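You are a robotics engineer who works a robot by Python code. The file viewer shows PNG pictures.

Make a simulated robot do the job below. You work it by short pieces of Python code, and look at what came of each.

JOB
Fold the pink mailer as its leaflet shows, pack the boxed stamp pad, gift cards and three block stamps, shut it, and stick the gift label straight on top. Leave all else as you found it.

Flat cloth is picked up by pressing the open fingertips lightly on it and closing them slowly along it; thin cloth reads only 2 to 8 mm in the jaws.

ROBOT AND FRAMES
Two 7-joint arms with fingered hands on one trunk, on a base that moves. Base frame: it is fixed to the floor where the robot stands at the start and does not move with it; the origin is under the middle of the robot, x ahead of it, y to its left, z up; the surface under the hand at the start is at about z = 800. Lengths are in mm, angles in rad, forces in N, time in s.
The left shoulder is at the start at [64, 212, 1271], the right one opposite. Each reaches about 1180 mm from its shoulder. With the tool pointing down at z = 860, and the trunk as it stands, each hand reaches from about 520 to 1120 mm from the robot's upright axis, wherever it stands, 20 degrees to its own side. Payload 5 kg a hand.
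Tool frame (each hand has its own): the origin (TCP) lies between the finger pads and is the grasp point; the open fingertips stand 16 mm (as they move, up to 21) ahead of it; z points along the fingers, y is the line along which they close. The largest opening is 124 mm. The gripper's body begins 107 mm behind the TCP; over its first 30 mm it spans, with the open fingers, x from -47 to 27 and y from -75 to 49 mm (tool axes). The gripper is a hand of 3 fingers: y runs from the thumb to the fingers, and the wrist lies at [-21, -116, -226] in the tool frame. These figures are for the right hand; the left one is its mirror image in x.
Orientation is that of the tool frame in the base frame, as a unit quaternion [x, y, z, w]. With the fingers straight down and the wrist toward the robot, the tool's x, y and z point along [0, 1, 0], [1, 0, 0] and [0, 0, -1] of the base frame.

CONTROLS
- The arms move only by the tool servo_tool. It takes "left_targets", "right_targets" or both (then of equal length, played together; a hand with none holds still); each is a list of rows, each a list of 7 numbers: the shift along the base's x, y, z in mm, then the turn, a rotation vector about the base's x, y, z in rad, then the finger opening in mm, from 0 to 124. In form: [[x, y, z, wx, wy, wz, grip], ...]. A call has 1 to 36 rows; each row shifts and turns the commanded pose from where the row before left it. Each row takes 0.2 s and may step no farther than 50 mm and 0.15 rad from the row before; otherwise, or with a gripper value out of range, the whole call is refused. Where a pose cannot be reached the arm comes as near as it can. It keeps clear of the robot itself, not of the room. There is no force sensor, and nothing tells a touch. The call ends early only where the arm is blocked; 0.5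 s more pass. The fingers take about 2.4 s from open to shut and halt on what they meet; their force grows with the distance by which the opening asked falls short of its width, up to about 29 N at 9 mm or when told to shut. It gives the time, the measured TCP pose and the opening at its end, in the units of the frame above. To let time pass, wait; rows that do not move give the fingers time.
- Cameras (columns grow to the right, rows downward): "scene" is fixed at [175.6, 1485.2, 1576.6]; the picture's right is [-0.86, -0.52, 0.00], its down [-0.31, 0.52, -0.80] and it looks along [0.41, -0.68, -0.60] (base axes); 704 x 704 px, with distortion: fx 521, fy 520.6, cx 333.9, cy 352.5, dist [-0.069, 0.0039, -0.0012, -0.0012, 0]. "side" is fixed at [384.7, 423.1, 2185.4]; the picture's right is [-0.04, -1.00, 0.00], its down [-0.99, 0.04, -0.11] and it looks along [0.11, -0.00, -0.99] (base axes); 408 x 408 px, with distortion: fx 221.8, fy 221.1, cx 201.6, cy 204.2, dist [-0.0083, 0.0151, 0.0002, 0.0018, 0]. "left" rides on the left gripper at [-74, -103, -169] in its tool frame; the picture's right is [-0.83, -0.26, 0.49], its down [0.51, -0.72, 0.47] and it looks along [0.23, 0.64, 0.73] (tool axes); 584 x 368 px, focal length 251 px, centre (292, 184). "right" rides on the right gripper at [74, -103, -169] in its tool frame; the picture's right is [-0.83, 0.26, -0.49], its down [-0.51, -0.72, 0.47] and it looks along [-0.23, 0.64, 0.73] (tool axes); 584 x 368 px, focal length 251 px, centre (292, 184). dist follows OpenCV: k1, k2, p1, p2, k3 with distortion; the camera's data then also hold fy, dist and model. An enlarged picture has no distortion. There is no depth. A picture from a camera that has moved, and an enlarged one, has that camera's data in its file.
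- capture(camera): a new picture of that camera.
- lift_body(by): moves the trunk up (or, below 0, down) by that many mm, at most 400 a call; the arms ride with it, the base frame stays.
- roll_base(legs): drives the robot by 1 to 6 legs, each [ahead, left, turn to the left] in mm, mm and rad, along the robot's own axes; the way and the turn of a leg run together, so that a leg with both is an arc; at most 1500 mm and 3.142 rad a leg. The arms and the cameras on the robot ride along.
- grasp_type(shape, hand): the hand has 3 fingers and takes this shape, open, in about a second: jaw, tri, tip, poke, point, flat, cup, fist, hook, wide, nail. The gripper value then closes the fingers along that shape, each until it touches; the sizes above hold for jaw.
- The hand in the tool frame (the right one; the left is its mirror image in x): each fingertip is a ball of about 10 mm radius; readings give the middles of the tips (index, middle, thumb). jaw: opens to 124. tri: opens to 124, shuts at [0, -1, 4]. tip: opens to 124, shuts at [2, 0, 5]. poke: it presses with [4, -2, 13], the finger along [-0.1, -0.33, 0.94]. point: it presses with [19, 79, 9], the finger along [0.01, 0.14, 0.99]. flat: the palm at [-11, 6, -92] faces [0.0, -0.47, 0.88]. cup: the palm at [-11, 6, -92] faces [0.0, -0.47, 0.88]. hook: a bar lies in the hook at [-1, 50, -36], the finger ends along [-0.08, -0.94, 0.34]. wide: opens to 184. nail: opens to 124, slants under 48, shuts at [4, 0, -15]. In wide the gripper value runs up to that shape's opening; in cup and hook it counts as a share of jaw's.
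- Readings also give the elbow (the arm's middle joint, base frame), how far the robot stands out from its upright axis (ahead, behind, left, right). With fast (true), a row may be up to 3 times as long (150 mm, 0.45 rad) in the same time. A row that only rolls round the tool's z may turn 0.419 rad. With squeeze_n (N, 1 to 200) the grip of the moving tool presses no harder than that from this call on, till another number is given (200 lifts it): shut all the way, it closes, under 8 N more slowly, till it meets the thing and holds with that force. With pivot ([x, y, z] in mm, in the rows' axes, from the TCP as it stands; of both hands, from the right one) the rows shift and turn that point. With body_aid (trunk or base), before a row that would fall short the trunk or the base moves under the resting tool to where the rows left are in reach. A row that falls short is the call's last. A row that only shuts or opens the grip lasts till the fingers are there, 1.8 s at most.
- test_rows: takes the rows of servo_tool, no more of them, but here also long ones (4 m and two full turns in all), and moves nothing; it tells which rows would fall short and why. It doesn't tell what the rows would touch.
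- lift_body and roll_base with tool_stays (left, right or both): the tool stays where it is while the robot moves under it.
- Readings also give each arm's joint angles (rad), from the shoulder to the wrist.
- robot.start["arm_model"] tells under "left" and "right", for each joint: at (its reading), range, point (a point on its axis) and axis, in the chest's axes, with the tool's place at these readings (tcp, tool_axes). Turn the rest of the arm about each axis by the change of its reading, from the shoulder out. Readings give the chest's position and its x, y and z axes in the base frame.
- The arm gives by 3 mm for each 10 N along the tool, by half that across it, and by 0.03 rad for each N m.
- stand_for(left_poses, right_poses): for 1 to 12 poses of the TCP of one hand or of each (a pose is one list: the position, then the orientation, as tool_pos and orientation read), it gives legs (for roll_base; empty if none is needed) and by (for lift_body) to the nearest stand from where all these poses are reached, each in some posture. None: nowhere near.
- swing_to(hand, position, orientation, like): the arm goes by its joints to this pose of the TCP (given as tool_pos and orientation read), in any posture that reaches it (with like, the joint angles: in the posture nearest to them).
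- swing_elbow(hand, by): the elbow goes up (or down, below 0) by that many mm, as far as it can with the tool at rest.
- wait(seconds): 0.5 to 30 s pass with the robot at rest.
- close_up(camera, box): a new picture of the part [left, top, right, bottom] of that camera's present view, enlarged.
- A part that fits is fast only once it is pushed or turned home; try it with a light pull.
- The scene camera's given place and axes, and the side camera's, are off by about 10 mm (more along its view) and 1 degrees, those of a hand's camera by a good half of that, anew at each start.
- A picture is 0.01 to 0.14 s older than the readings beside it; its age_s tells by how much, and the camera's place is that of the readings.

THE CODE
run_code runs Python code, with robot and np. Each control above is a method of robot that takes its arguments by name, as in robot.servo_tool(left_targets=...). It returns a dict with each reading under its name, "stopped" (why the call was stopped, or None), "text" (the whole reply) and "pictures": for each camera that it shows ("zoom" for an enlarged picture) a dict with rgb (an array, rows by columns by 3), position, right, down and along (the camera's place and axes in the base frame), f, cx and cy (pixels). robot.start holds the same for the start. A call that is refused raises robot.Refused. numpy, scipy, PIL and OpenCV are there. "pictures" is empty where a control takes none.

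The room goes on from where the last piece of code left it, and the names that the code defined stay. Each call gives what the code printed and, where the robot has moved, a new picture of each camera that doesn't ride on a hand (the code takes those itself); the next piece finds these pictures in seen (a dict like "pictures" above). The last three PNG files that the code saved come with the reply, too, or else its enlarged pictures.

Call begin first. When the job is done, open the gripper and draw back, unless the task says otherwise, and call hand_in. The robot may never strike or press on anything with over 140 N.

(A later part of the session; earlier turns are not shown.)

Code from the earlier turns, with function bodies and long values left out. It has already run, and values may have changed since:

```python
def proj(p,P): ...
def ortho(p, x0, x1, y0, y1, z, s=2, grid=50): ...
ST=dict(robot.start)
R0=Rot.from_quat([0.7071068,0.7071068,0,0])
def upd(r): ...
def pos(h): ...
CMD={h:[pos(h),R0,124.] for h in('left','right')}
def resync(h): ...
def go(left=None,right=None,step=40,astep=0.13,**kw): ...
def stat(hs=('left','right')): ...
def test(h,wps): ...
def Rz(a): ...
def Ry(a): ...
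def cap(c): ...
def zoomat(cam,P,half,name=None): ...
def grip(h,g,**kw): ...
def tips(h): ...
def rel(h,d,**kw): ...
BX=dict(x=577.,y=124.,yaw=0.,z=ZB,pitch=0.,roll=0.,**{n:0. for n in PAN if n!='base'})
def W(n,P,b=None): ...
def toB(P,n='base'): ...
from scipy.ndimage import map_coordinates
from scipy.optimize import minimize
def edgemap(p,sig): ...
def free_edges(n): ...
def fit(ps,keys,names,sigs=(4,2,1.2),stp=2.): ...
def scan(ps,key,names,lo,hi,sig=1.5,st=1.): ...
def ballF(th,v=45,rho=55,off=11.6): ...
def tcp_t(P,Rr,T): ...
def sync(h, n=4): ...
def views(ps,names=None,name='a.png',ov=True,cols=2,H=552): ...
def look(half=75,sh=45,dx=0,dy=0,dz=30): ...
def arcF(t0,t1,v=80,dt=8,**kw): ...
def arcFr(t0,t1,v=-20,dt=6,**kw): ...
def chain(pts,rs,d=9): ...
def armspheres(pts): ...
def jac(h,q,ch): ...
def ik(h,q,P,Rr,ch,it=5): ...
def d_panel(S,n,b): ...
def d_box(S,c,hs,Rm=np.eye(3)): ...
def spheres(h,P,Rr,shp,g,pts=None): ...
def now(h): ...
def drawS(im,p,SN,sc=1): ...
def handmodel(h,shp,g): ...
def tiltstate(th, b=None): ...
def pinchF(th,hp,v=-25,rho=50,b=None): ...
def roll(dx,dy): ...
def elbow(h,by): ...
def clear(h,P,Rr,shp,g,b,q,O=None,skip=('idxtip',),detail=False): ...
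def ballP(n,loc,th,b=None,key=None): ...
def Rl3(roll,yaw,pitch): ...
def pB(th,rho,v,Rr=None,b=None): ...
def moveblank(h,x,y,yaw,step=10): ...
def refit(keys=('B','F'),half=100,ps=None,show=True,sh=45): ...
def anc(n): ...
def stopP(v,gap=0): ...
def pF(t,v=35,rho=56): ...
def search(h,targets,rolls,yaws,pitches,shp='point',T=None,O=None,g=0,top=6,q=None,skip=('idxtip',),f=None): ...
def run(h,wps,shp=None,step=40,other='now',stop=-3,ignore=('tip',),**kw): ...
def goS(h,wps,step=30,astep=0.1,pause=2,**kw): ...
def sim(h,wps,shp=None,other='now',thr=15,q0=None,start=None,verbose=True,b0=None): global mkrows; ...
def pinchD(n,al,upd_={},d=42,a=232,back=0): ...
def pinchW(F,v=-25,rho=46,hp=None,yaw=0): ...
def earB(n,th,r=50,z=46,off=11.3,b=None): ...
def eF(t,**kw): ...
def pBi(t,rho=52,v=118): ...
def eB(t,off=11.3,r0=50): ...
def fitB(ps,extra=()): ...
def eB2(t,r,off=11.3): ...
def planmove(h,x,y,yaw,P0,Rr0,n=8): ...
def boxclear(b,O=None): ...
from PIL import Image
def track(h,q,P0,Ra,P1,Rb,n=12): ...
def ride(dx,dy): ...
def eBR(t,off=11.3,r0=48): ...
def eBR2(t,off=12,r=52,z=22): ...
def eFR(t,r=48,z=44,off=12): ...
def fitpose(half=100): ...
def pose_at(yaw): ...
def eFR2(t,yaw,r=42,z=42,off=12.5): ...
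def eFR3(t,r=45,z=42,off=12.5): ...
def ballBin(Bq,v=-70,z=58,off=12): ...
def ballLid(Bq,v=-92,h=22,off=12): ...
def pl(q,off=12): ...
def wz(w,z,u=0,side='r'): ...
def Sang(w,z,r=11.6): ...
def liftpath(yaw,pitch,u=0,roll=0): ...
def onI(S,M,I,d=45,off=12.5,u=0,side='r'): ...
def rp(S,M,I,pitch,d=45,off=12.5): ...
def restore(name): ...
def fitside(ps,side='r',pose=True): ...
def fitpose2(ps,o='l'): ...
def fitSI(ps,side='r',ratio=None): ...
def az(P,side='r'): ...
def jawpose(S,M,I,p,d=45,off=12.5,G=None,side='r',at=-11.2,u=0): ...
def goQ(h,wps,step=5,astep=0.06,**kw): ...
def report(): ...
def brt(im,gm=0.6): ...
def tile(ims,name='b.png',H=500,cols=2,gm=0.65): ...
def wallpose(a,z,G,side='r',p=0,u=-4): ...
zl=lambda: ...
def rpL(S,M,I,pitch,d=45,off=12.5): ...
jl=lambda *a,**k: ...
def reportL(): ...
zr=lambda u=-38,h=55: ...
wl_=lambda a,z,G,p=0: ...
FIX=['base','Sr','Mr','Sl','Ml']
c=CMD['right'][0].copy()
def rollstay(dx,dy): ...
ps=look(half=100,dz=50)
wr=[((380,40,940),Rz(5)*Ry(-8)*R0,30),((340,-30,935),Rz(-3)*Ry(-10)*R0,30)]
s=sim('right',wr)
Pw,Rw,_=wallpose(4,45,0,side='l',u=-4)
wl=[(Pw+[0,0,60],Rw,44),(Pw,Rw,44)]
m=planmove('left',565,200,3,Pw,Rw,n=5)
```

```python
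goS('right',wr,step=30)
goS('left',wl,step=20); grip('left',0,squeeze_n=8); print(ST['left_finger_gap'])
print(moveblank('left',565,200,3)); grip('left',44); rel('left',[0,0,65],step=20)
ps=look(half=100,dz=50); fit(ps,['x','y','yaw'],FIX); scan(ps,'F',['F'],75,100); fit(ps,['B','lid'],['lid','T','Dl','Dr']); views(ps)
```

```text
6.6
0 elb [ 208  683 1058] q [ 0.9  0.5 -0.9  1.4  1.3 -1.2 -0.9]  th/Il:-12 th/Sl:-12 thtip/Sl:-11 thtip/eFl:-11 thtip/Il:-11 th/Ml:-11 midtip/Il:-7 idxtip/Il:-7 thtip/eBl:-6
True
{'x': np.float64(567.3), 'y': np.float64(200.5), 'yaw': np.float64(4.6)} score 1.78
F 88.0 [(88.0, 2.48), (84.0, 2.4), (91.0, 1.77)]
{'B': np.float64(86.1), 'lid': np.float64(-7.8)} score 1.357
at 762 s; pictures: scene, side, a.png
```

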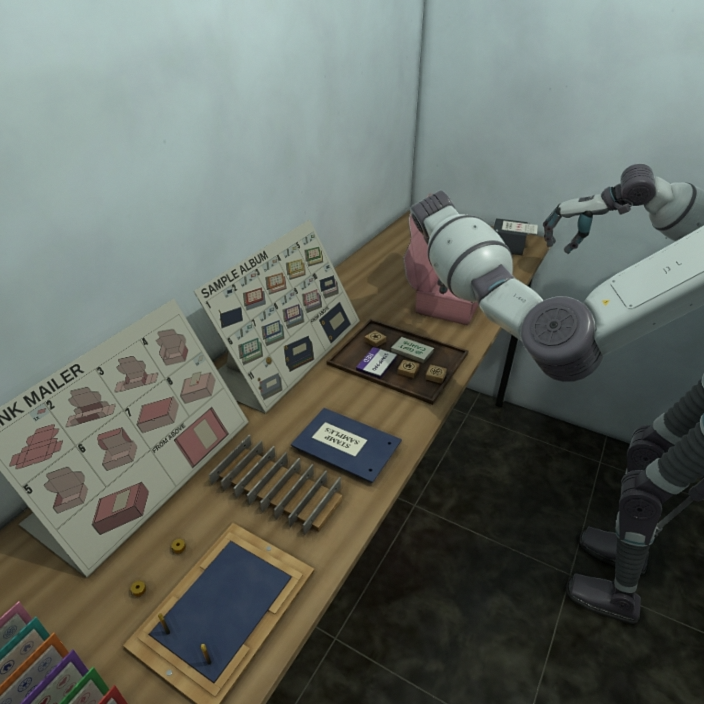

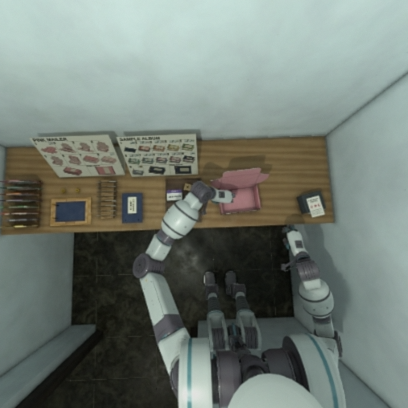

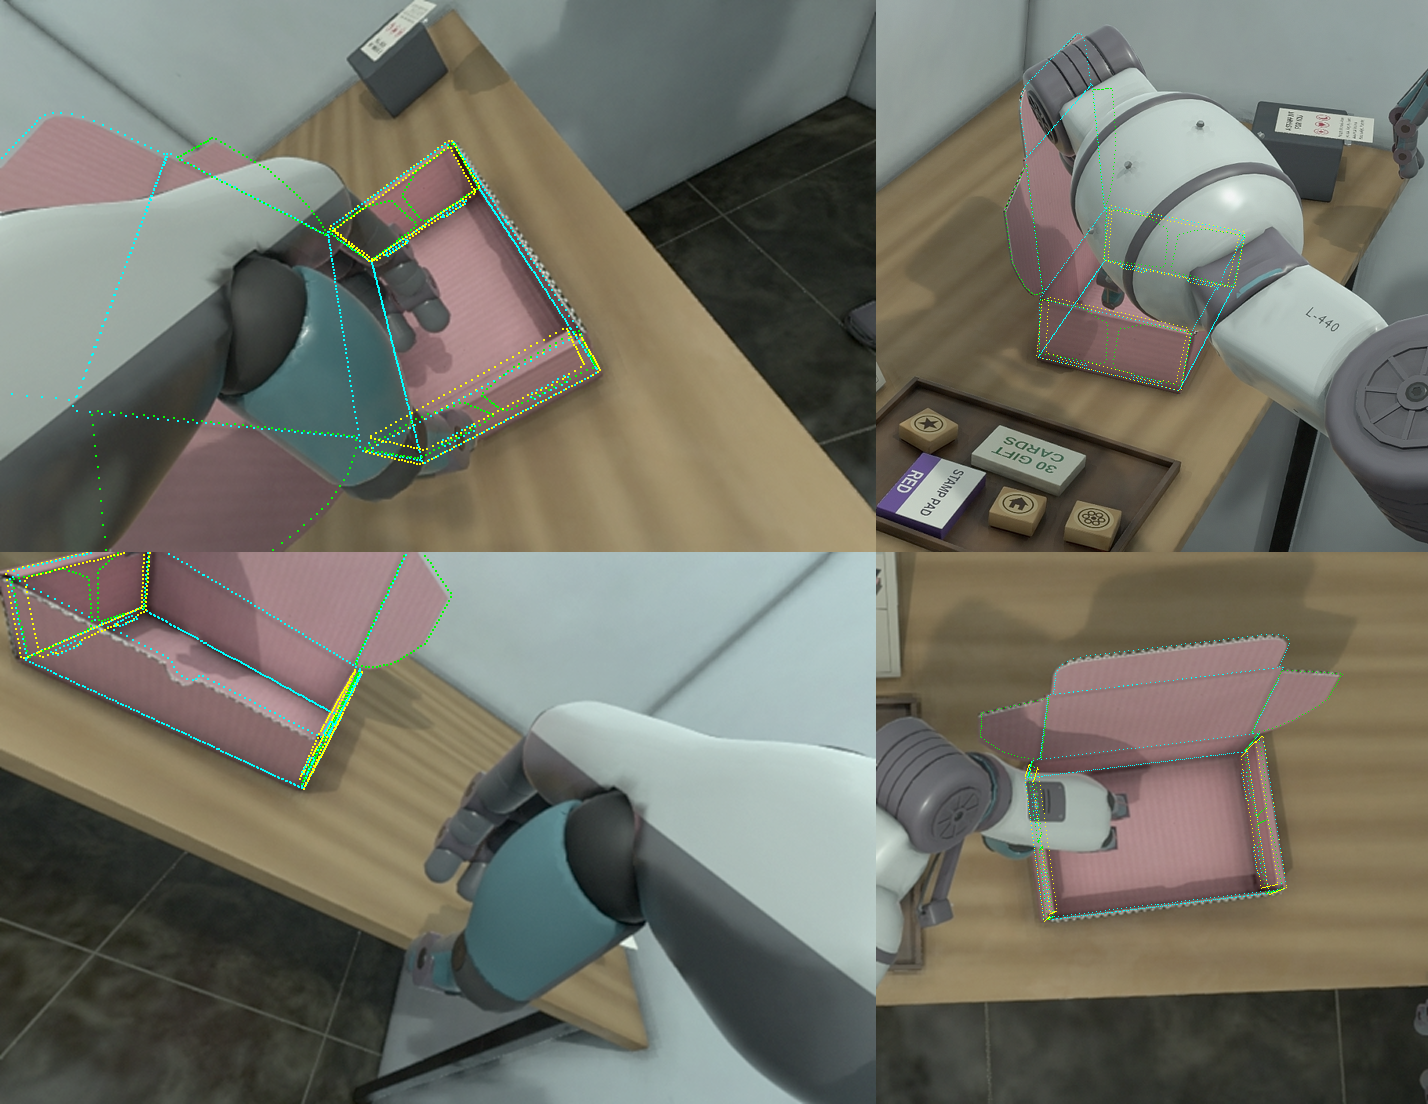

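```python
BX['F']=84.5
wl=[((500,400,960),Rz(-50)*R0,60),((430,700,950),Rz(-10)*Ry(-5)*R0,60)]
s=sim('left',wl); goS('left',wl,step=35,pause=0)
def trayviews(z=822):
    c=np.array([580,545,810.]); pz=[cap('left'),zoomat('scene',c,75),zoomat('side',c,28)]
    return pz
pz=trayviews()
tile(pz,H=600,cols=3,gm=0.8)
```

```text
0 elb [ 129  798 1081] q [ 0.8  0.7 -0.7  2.   1.  -1.2 -0. ]  
1 elb [ -80  956 1245] q [ 0.1  1.3 -0.2  2.1  0.8 -0.8  0.6]  
at 766 s; pictures: scene, side
```

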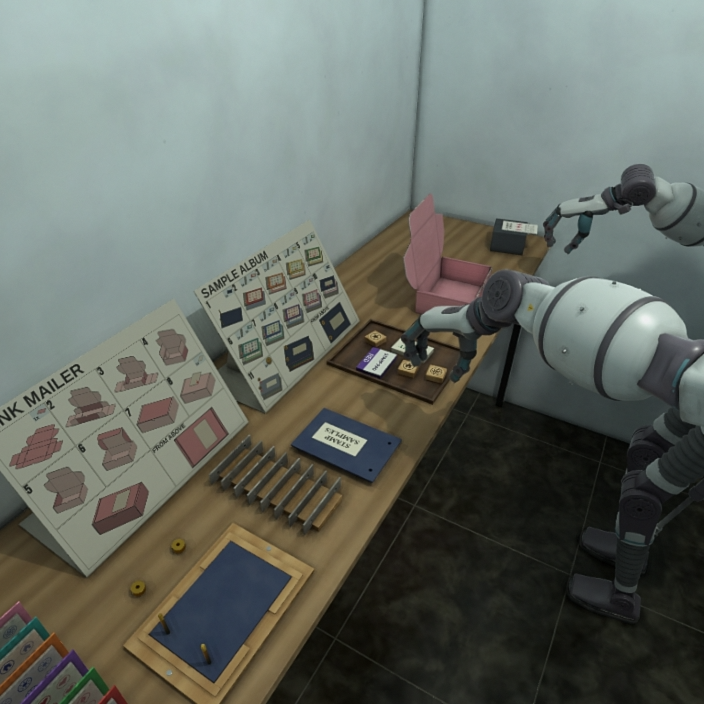

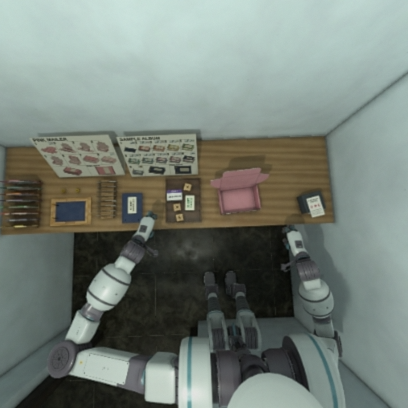

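```python
ims=[ortho(p,430,740,420,670,826,s=2.2) for p in pz]
tile(ims,H=660,cols=3,gm=0.8,name='a.png')
```

```text
at 766 s; pictures: a.png
```

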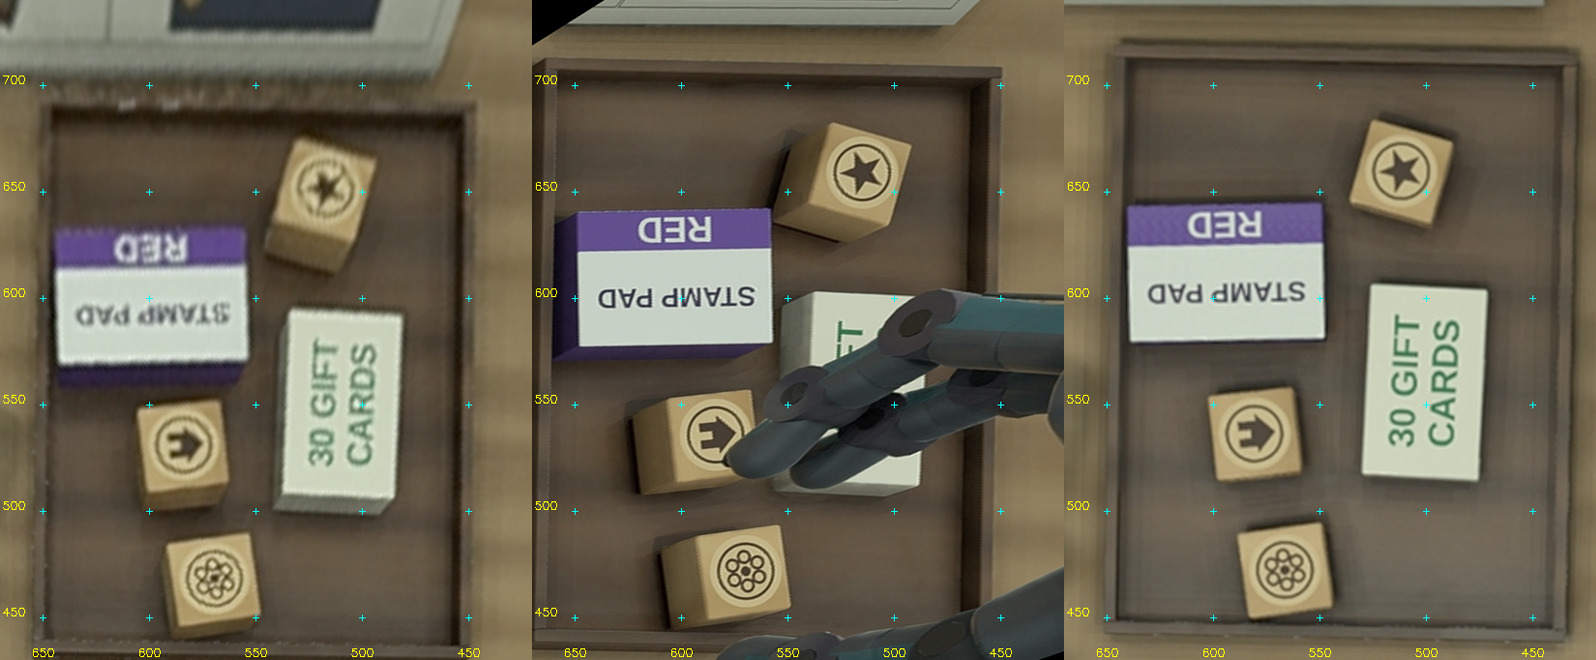

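```python
IT={'flower':dict(x=472,y=566.5,yaw=7,L=40.5,W=40.5,top=823),'house':dict(x=536.5,y=580.6,yaw=6.3,L=40.5,W=40.5,top=823),'star':dict(x=660.2,y=511.4,yaw=-15.5,L=40,W=40,top=823),
    'pad':dict(x=613.3,y=594.5,yaw=1.2,L=64.6,W=92.5,top=818.5),'cards':dict(x=561.7,y=500.9,yaw=-2.7,L=90.5,W=55.5,top=817.5)}
def icorn(it,z=None):
    c=np.array([[1,1],[1,-1],[-1,-1],[-1,1]])*[it['L']/2,it['W']/2]; return Rz(it['yaw']).apply(np.c_[c,np.zeros(4)])+[it['x'],it['y'],it['top'] if z is None else z]
def iscore(ps,it,sig):
    C=icorn(it); P=[];Q=[]
    for k in range(4):
        a,b=C[k],C[(k+1)%4]; t=np.linspace(0.06,0.94,16)[:,None]; P.append(a+(b-a)*t); Q.append(a+(b-a)*(t+0.01))
    P=np.vstack(P);Q=np.vstack(Q); s=0
    for p in ps:
        a=proj(p,P); t=proj(p,Q)-a; t/=np.linalg.norm(t,axis=1)[:,None]+1e-9; E=edgemap(p,sig); gq=0
        for c in range(3):
            gx=map_coordinates(E[0,...,c],[a[:,1]-.5,a[:,0]-.5],order=1); gy=map_coordinates(E[1,...,c],[a[:,1]-.5,a[:,0]-.5],order=1); gq=gq+(gx*t[:,1]-gy*t[:,0])**2
        s+=np.tanh(np.sqrt(gq)/4).mean()
    return s
def ifit(ps,it,keys=('x','y','yaw'),sigs=(3,1.5)):
    for sig in sigs:
        x0=np.array([it[k] for k in keys]); r=minimize(lambda x:-iscore(ps,{**it,**dict(zip(keys,x))},sig),x0,method='Nelder-Mead',options=dict(initial_simplex=np.vstack([x0,x0+0.5*sig*np.eye(len(keys))]),xatol=.05,fatol=1e-4)); it.update(zip(keys,map(float,r.x)))
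    print({k:round(v,1) for k,v in it.items()},round(-r.fun,2))
def idraw(p,its):
    im=np.ascontiguousarray(p['rgb'].copy())
    for it in its:
        C=icorn(it)
        for k in range(4):
            for u,v in proj(p,np.linspace(C[k],C[(k+1)%4],12)):
                if 0<=u<im.shape[1] and 0<=v<im.shape[0]: im[int(v),int(u)]=(255,0,0)
    return im
for k in IT: ifit([pz[2]],IT[k])
def gpose(it,hy,z,G,dx=0):
    Rr=Rz(hy)*R0; return (np.array([it['x'],it['y'],z])+Rr.apply([-4+dx,0,0]),Rr,G)
it=IT['flower']; hy=it['yaw']-90
w=[((470,640,930),Rz(-45)*R0,52),gpose(it,hy,900,52),gpose(it,hy,850,52)]
s=sim('left',w+[gpose(it,hy,823,52)]); print(test('left',w)[:40])
```

```text
{'x': 472.1, 'y': 566.3, 'yaw': 7.7, 'L': 40.5, 'W': 40.5, 'top': 823} 0.84
{'x': 536.4, 'y': 580.5, 'yaw': 6.2, 'L': 40.5, 'W': 40.5, 'top': 823} 0.8
{'x': 659.7, 'y': 511.6, 'yaw': -15.7, 'L': 40, 'W': 40, 'top': 823} 0.82
{'x': 613.2, 'y': 594.9, 'yaw': 1.1, 'L': 64.6, 'W': 92.5, 'top': 818.5} 0.89
{'x': 561.6, 'y': 501.1, 'yaw': -2.8, 'L': 90.5, 'W': 55.5, 'top': 817.5} 0.91
0 elb [  -1  918 1175] q [ 0.5  1.1 -0.5  1.9  1.4 -0.9 -0.4]  
1 elb [  70  865 1124] q [ 0.7  0.9 -0.7  1.7  1.6 -1.2 -1. ]  
2 elb [  66  855 1106] q [ 0.6  0.9 -0.7  1.7  1.5 -1.2 -1.1]  idxtip/tray:11 midtip/tray:11 thtip/tray:13
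3 elb [  65  848 1096] q [ 0.6  0.9 -0.7  1.6  1.5 -1.2 -1.1]  idxtip/tray:-16 midtip/tray:-16 thtip/tray:-14 mid/tray:-1 idx/tray:2 idxtip/table:8 midtip/table:8 thtip/table:10 th/tray:10
every row is in reach
left fingertips at
at 766 s; pictures: scene, side
```

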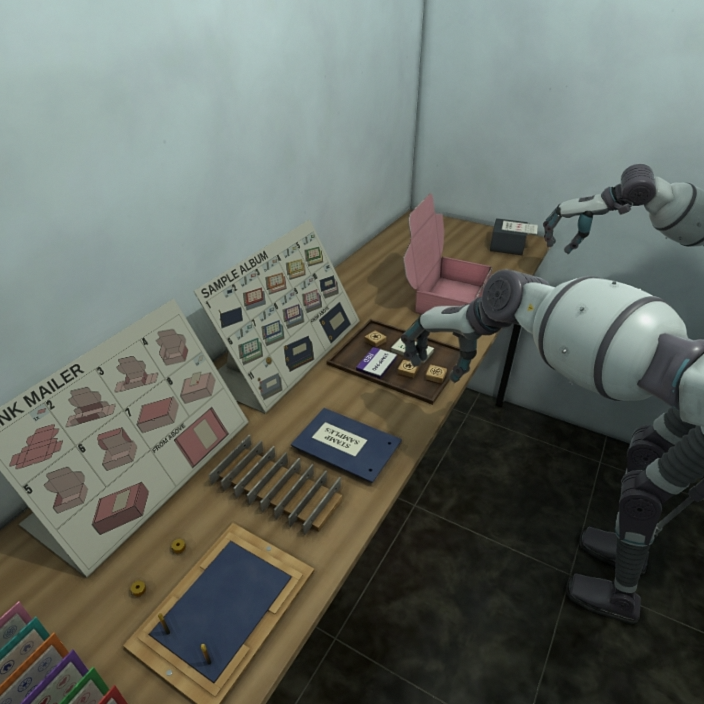

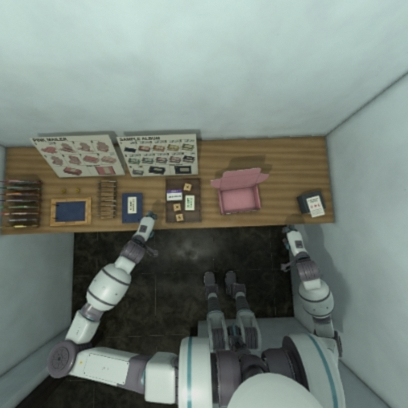

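```python
goS('left',w,step=30)
def icheck(it,half=110):
    c=np.array([it['x'],it['y'],it['top']]); pl_=zoomat('left',c,half); it2=dict(it); ifit([pl_],it2,sigs=(5,3,1.5))
    tile([idraw(pl_,[it]),idraw(zoomat('scene',c,35),[it]),cap('left')],cols=2,gm=0.8,name='a.png'); return it2
it2=icheck(it)
```

```text
{'x': 471.0, 'y': 566.7, 'yaw': 7.4, 'L': 40.5, 'W': 40.5, 'top': 823} 0.47
at 770 s; pictures: scene, side, a.png
```

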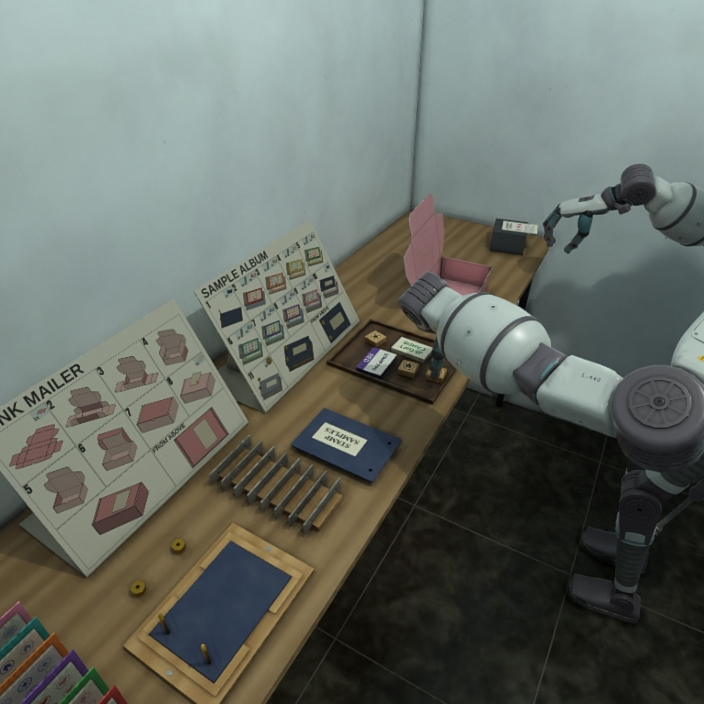

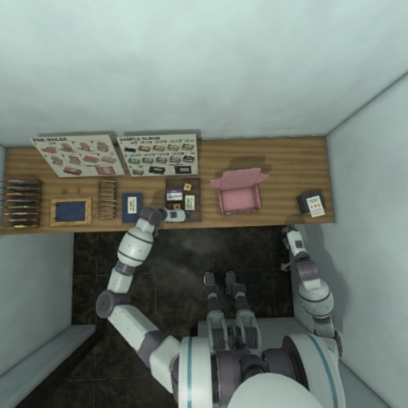

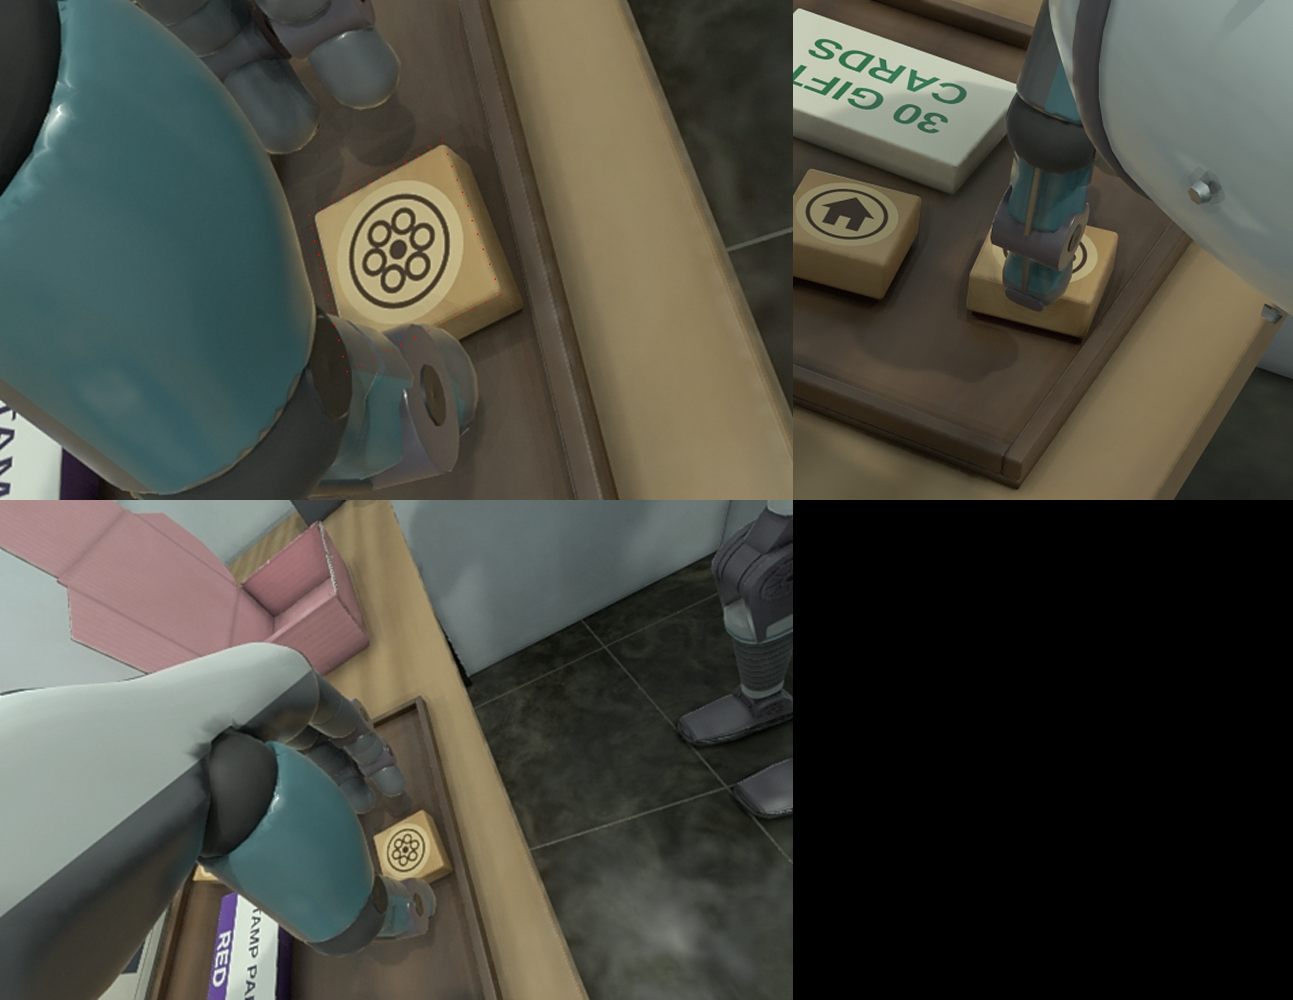

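```python
for z in (830,826,823,821,819):
    go(left=[gpose(it,hy,z,52,dx=1)],step=10); upd(robot.wait(seconds=0.5)); print(z,pos('left').round(1),tips('left')[:,2].round(1))
    if pos('left')[2]-z>1.6: break
```

```text
830 [467.2 566.8 828.5] [823.6 824.  824.5]
826 [467.9 566.1 823.9] [819.  819.4 819.9]
823 [466.9 566.6 821.4] [816.5 816.9 817.4]
821 [467.4 565.5 820.8] [815.8 816.2 816.9]
819 [467.3 565.5 820. ] [815.3 815.4 815.6]
at 776 s; pictures: scene, side
```

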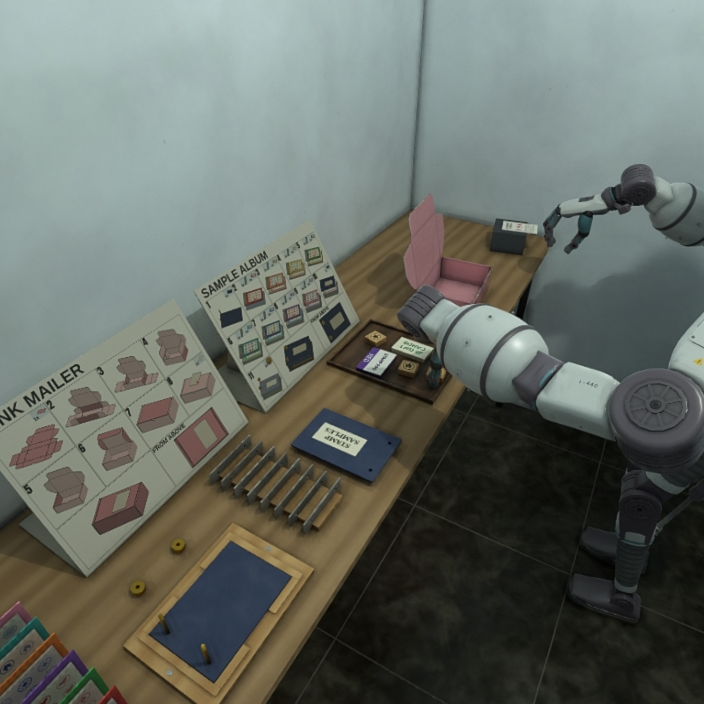

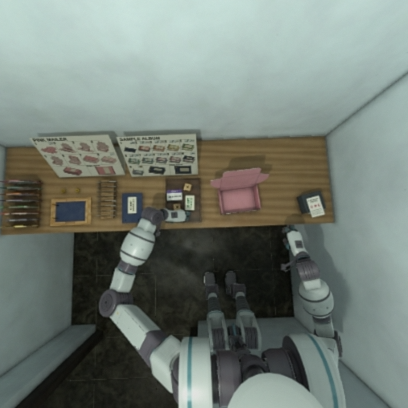

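```python
go(left=[gpose(it,hy,823.5,52,dx=1)]); grip('left',0,squeeze_n=8); print(ST['left_finger_gap'],ST['left_fingertips'])
Pg=pos('left').copy(); rel('left',[0,0,25],step=8); rel('left',[0,0,80],step=25); sync('left'); print(ST['left_finger_gap'],Pg,CMD['left'][0])
def held(it,Pg,Rg):
    # predicted pose of the item now, from the hand's move since the grasp
    Rn=CMD['left'][1]; dR=Rn*Rg.inv(); c=CMD['left'][0]+dR.apply(np.array([it['x'],it['y'],it['top']])-Pg)
    return {**it,'x':c[0],'y':c[1],'top':c[2],'yaw':it['yaw']+np.degrees(dR.as_rotvec()[2])}
Rg=CMD['left'][1]; h_=held(it,Pg,Rg); print(h_); h2=icheck(h_)
```

```text
36.1 [[-8.3, 26.5, 5.4], [15.8, 27.2, 5.5], [0.5, -28.9, 3.6]]
34.5 [468.2 565.1 821.8] [467.775 565.125 928.675]
{'x': np.float64(471.67498119785427), 'y': np.float64(566.3055952501), 'yaw': np.float64(7.749872466025413), 'L': 40.5, 'W': 40.5, 'top': np.float64(929.875)}
{'x': 472.3, 'y': 569.8, 'yaw': 9.1, 'L': 40.5, 'W': 40.5, 'top': np.float64(929.9)} 0.25
at 782 s; pictures: scene, side, a.png
```

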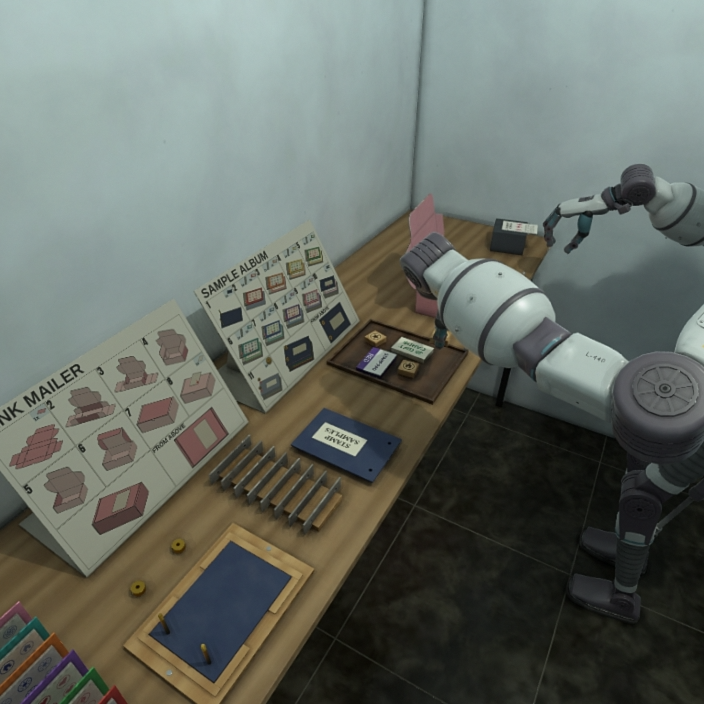

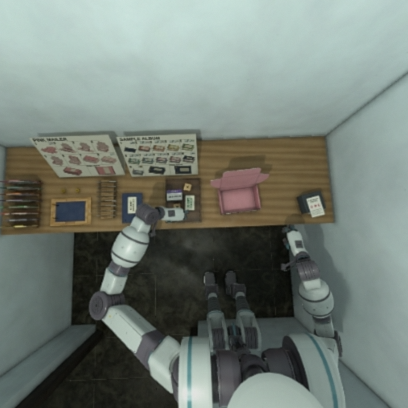

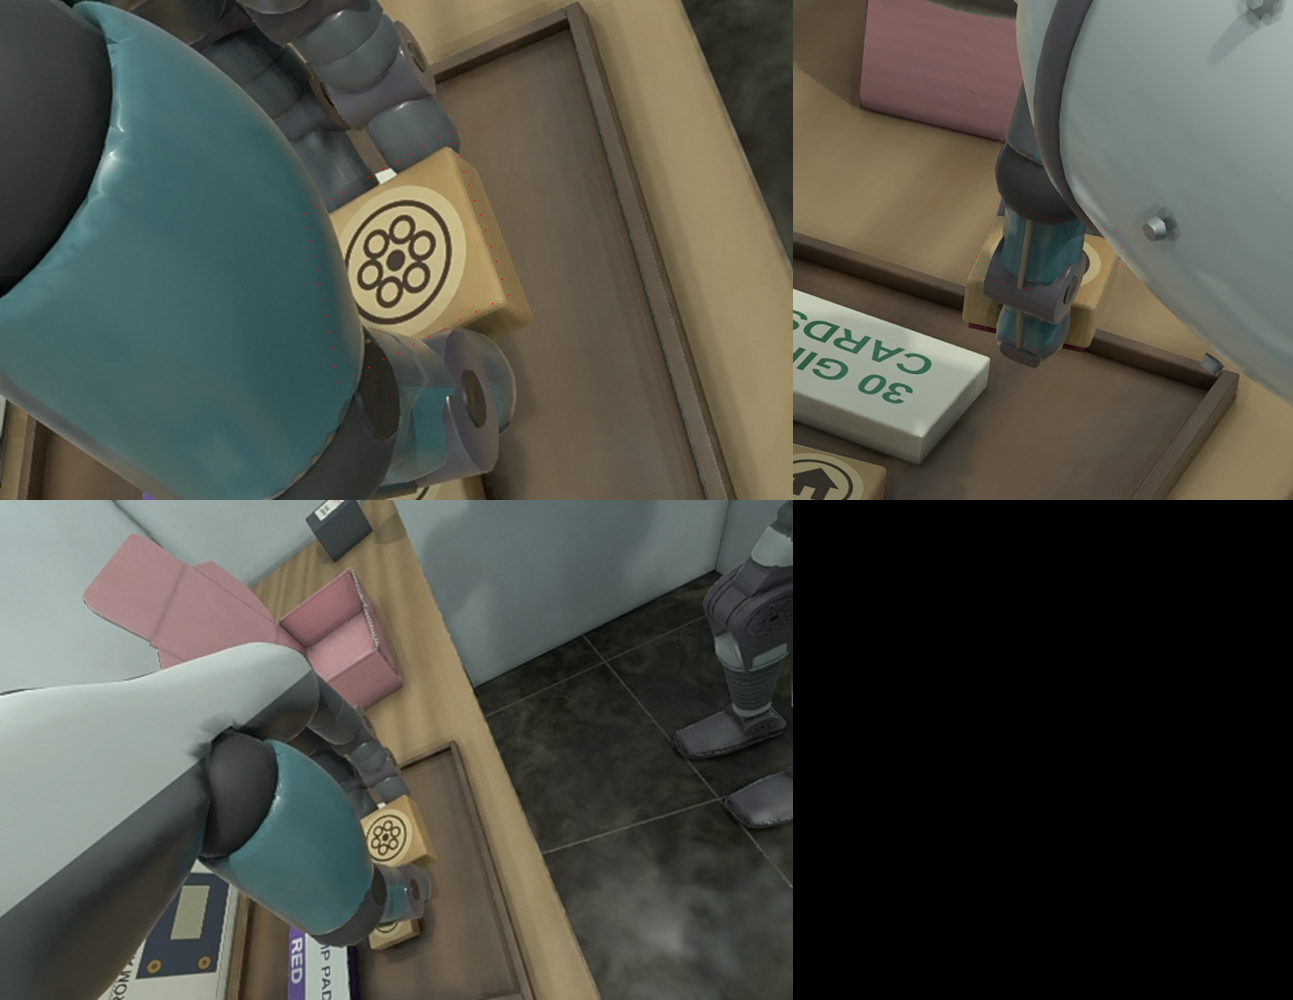

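```python
def ppose(u,v,z,hyaw,off=(4,-1),G=0):
    Rr=Rz(BX['yaw']+hyaw)*R0; P=W('base',[u,v,0]); P[2]=z
    return (P-Rr.apply([off[0],off[1],0]),Rr,G)
def simG(w,G): return sim('left',[(x[0],x[1],G) for x in w],start=[CMD['left'][0],CMD['left'][1],G])
w=[ppose(-5,45,930,-90),ppose(10,45,870,-90),ppose(45,45,835,-90),ppose(45,45,820.5,-90)]
s=simG(w,40); s=simG(w[-2:],50); print(test('left',w)[:40])
```

```text
0 elb [ 243  653 1078] q [ 1.   0.4 -0.9  1.5  1.3 -1.3 -0.7]  
1 elb [ 236  638 1063] q [ 0.9  0.4 -0.9  1.4  1.3 -1.2 -0.8]  
2 elb [ 248  612 1065] q [ 1.   0.3 -0.9  1.2  1.3 -1.2 -0.9]  wrist/Dl:1 wrist/lid:1 wrist/T:7 midtip/B:9 mid/B:10 palm/lid:10 mid/lid:11 palm/Dl:12 th/Il:15
3 elb [ 246  608 1062] q [ 1.   0.3 -0.9  1.2  1.3 -1.2 -0.9]  wrist/Dl:-2 wrist/lid:-2 idxtip/base:3 midtip/base:3 idxtip/table:5 midtip/table:5 thtip/base:5 thtip/table:7 wrist/T:7
0 elb [ 248  611 1065] q [ 1.   0.3 -0.9  1.2  1.3 -1.2 -0.9]  th/eBl:-12 thtip/eBl:-11 idxtip/Il:-10 th/Sl:-9 midtip/Ml:-9 midtip/Il:-9 midtip/Sl:-9 th/Ml:-8 idxtip/Sl:-8
1 elb [ 246  607 1061] q [ 1.   0.3 -0.9  1.2  1.3 -1.2 -1. ]  wrist/Dl:-2 wrist/lid:-2 idxtip/base:4 midtip/base:4 idxtip/table:5 midtip/table:5 thtip/base:6 thtip/table:7 wrist/T:7
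every row is in reach
left fingertips at
at 782 s; pictures: scene, side
```

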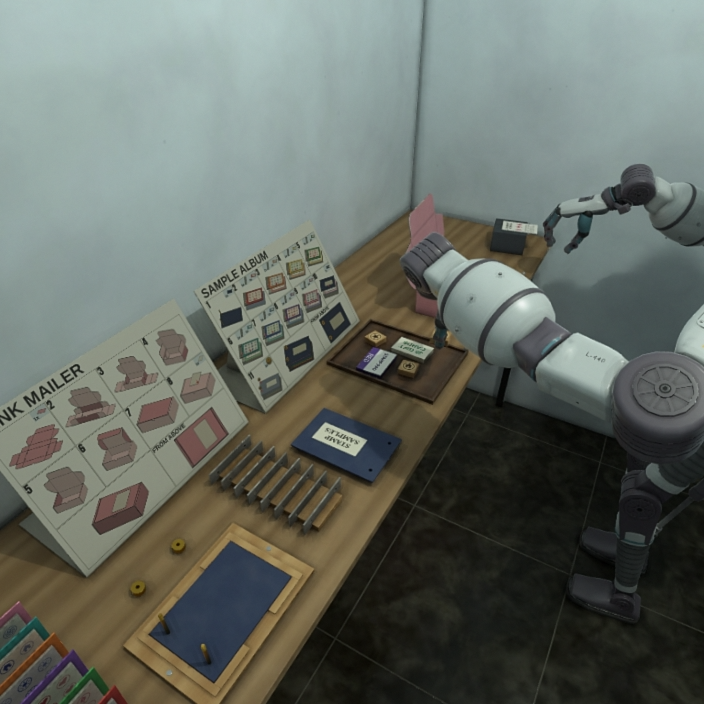

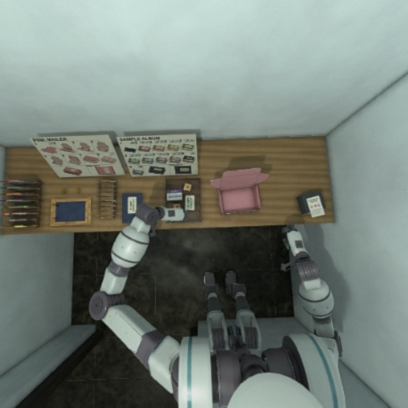

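```python
w=[ppose(-5,45,930,-82),ppose(10,46,870,-82),ppose(43,49,838,-82),ppose(43,49,820.3,-82)]
s=simG(w,40)
goS('left',w[:3],step=25); goS('left',w[3:],step=6); print(pos('left').round(1))
grip('left',49); print(ST['left_finger_gap'])
goS('left',[ppose(43,49,850,-82,G=49),ppose(5,45,925,-82,G=49)],step=20)
it=IT['house']; hy=it['yaw']-90
w=[gpose(it,hy,925,48),gpose(it,hy,850,48)]
goS('left',w,step=35); it2=icheck(it)
pb=zoomat('side',W('base',[0,0,20]),26); Image.fromarray(pb['rgb']).resize((816,816)).save('b.png')
```

```text
0 elb [ 234  659 1071] q [ 1.   0.4 -0.9  1.6  1.2 -1.3 -0.5]  
1 elb [ 226  646 1056] q [ 0.9  0.4 -0.9  1.5  1.2 -1.2 -0.6]  
2 elb [ 236  625 1058] q [ 0.9  0.3 -0.9  1.3  1.2 -1.1 -0.8]  mid/B:6 mid/lid:6 midtip/B:7 th/Il:13 wrist/Dl:13 th/Ml:13 wrist/lid:14
3 elb [ 234  621 1053] q [ 0.9  0.3 -0.9  1.3  1.2 -1.1 -0.8]  idxtip/base:3 midtip/base:3 mid/B:5 idxtip/table:5 midtip/table:5 thtip/base:5 mid/lid:5 midtip/B:6 thtip/table:7
[601.8 251.3 821.3]
48.9
{'x': 535.0, 'y': 581.0, 'yaw': 6.6, 'L': 40.5, 'W': 40.5, 'top': 823} 0.43
at 796 s; pictures: scene, side, a.png, b.png
```

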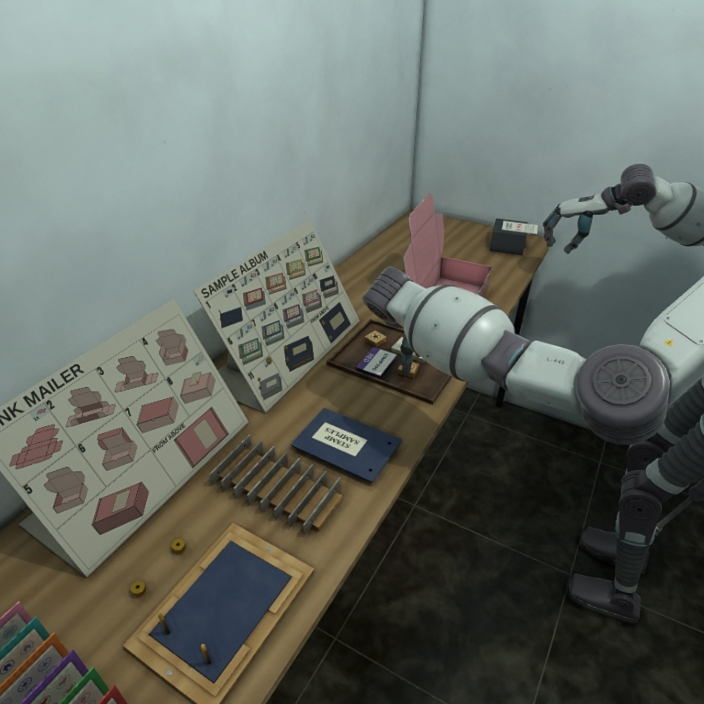

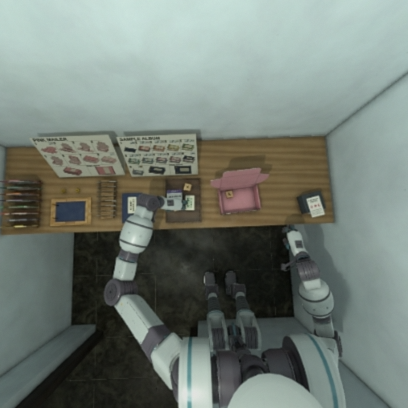

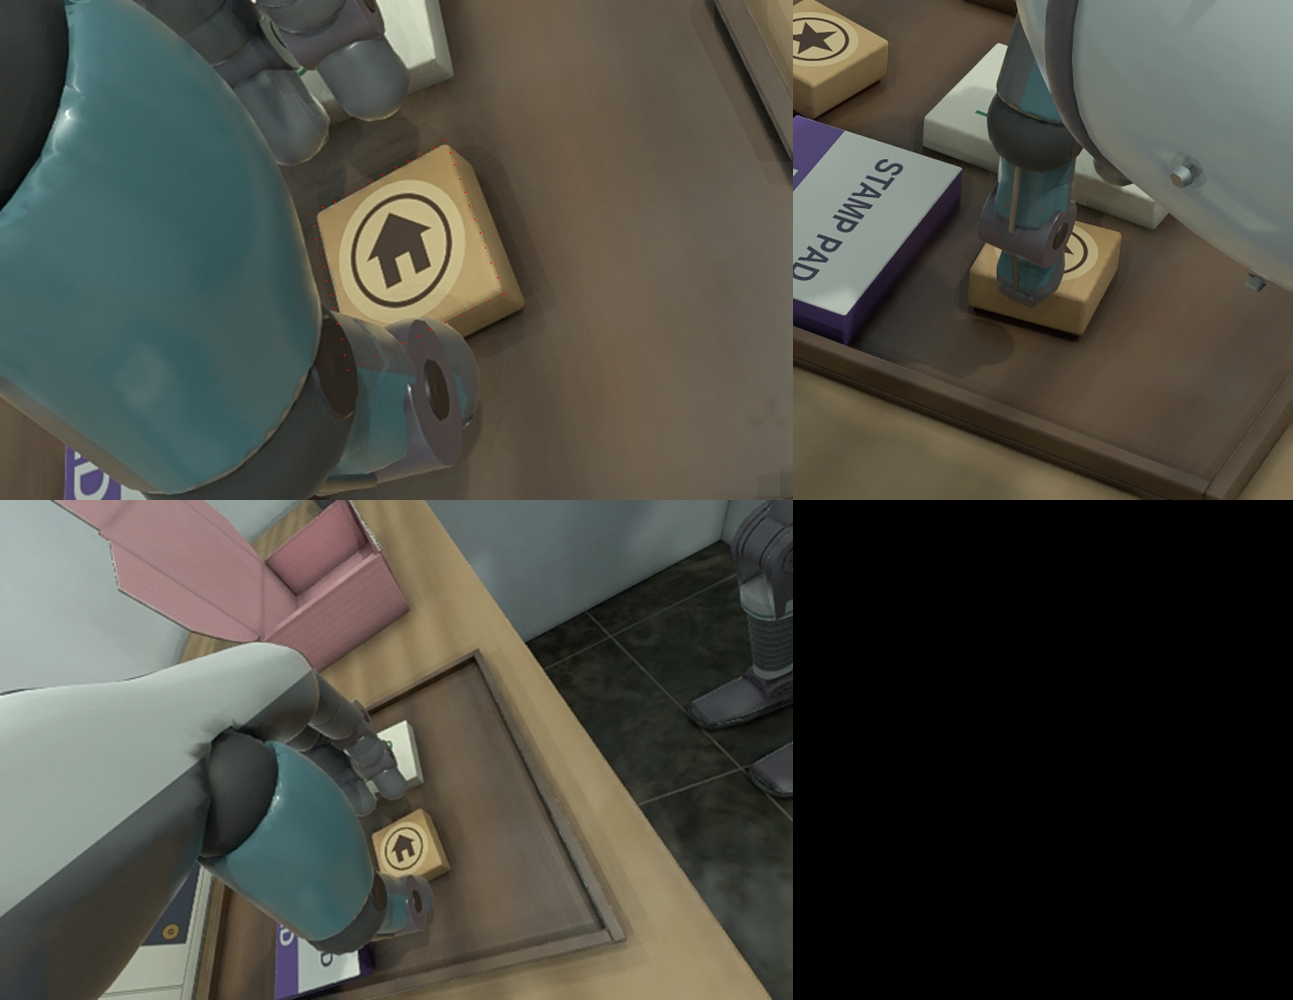

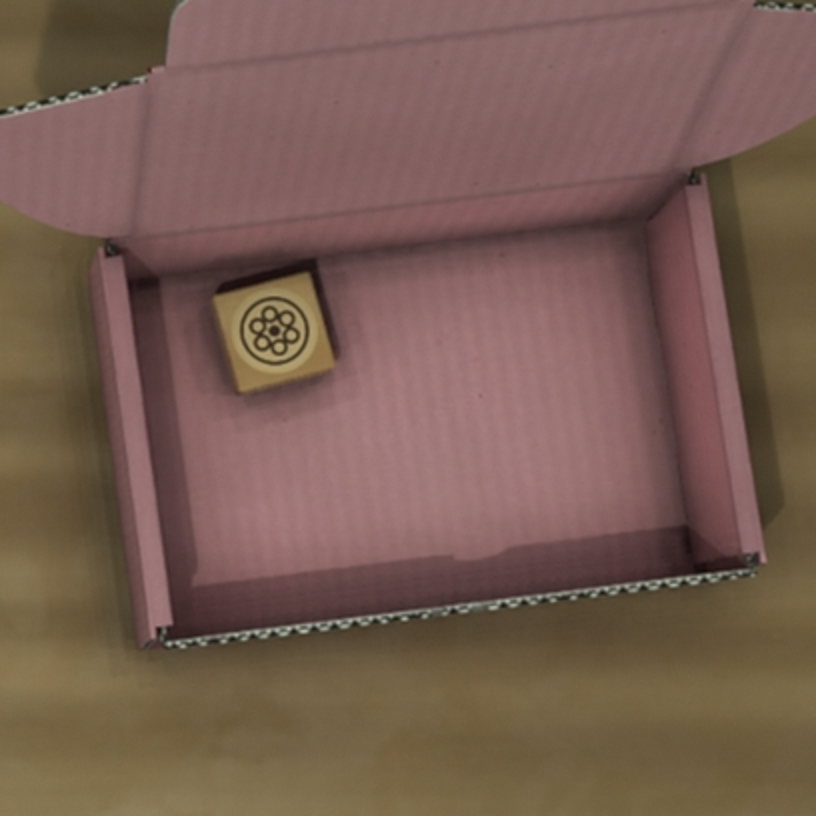

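```python
def inbox(name,u,v,yaw,top):
    P=W('base',[u,v,0]); d={**IT[name],'x':P[0],'y':P[1],'yaw':BX['yaw']+yaw,'top':top}; ifit([zoomat('side',W('base',[0,0,20]),26)],d,sigs=(6,3,1.5)); q=toB([d['x'],d['y'],top]); print(name,'in box at',q.round(1),round(d['yaw']-BX['yaw'],1)); return q
qf=inbox('flower',43,49,8,821.4)
goS('left',[gpose(it,hy,822.3,48,dx=-0.5)],step=10); print(pos('left').round(1)); grip('left',0,squeeze_n=8); print(ST['left_finger_gap'])
rel('left',[0,0,25],step=8); rel('left',[0,0,83],step=25); print(ST['left_finger_gap'])
e=np.array([np.cos(np.radians(8)),np.sin(np.radians(8))]); t1=qf[:2]-e*49; t2=qf[:2]-e*42.5
assert ST['left_finger_gap']>30
w=[ppose(*t1,930,-82),ppose(*t1,840,-82)]; s=simG(w,40)
goS('left',w,step=30); goS('left',[ppose(*t1,824,-82),ppose(*t2,822.5,-82),ppose(*t2,820.3,-82)],step=5); print(pos('left').round(1))
grip('left',49); goS('left',[ppose(*t2,925,-82,G=49)],step=20)
it=IT['star']; hy=it['yaw']
w=[((540,440,935),Rz(-50)*R0,52),gpose(it,hy,925,52),gpose(it,hy,850,52)]; s=sim('left',w)
goS('left',w,step=35); it2=icheck(it); qh=inbox('house',*t2,8,821.4)
pb=zoomat('side',W('base',[0,0,20]),26); Image.fromarray(pb['rgb']).resize((816,816)).save('b.png')
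```

```text
{'x': 604.3, 'y': 254.5, 'yaw': 12.6, 'L': 40.5, 'W': 40.5, 'top': 821.4} 0.6
flower in box at [41.2 50.8 19. ] 7.9
[529.3 581.5 819.9]
35.5
35.2
0 elb [ 233  659 1071] q [ 1.   0.4 -0.9  1.6  1.2 -1.3 -0.5]  
1 elb [ 212  647 1043] q [ 0.9  0.4 -0.9  1.5  1.1 -1.1 -0.6]  
[557.4 244.3 819.4]
0 elb [ 129  798 1082] q [ 0.8  0.7 -0.7  1.8  1.1 -1.2 -0.2]  
1 elb [ 164  758 1073] q [ 0.8  0.6 -0.6  1.6  0.7 -1.2  0.3]  
2 elb [ 151  745 1051] q [ 0.8  0.6 -0.7  1.5  0.7 -1.1  0.2]  idxtip/tray:11 midtip/tray:11 thtip/tray:13
{'x': 660.5, 'y': 513.7, 'yaw': -16.3, 'L': 40, 'W': 40, 'top': 823} 0.46
{'x': 565.1, 'y': 244.1, 'yaw': 12.8, 'L': 40.5, 'W': 40.5, 'top': 821.4} 0.42
house in box at [ 1.3 43.5 19. ] 8.2
at 814 s; pictures: scene, side, a.png, b.png
```

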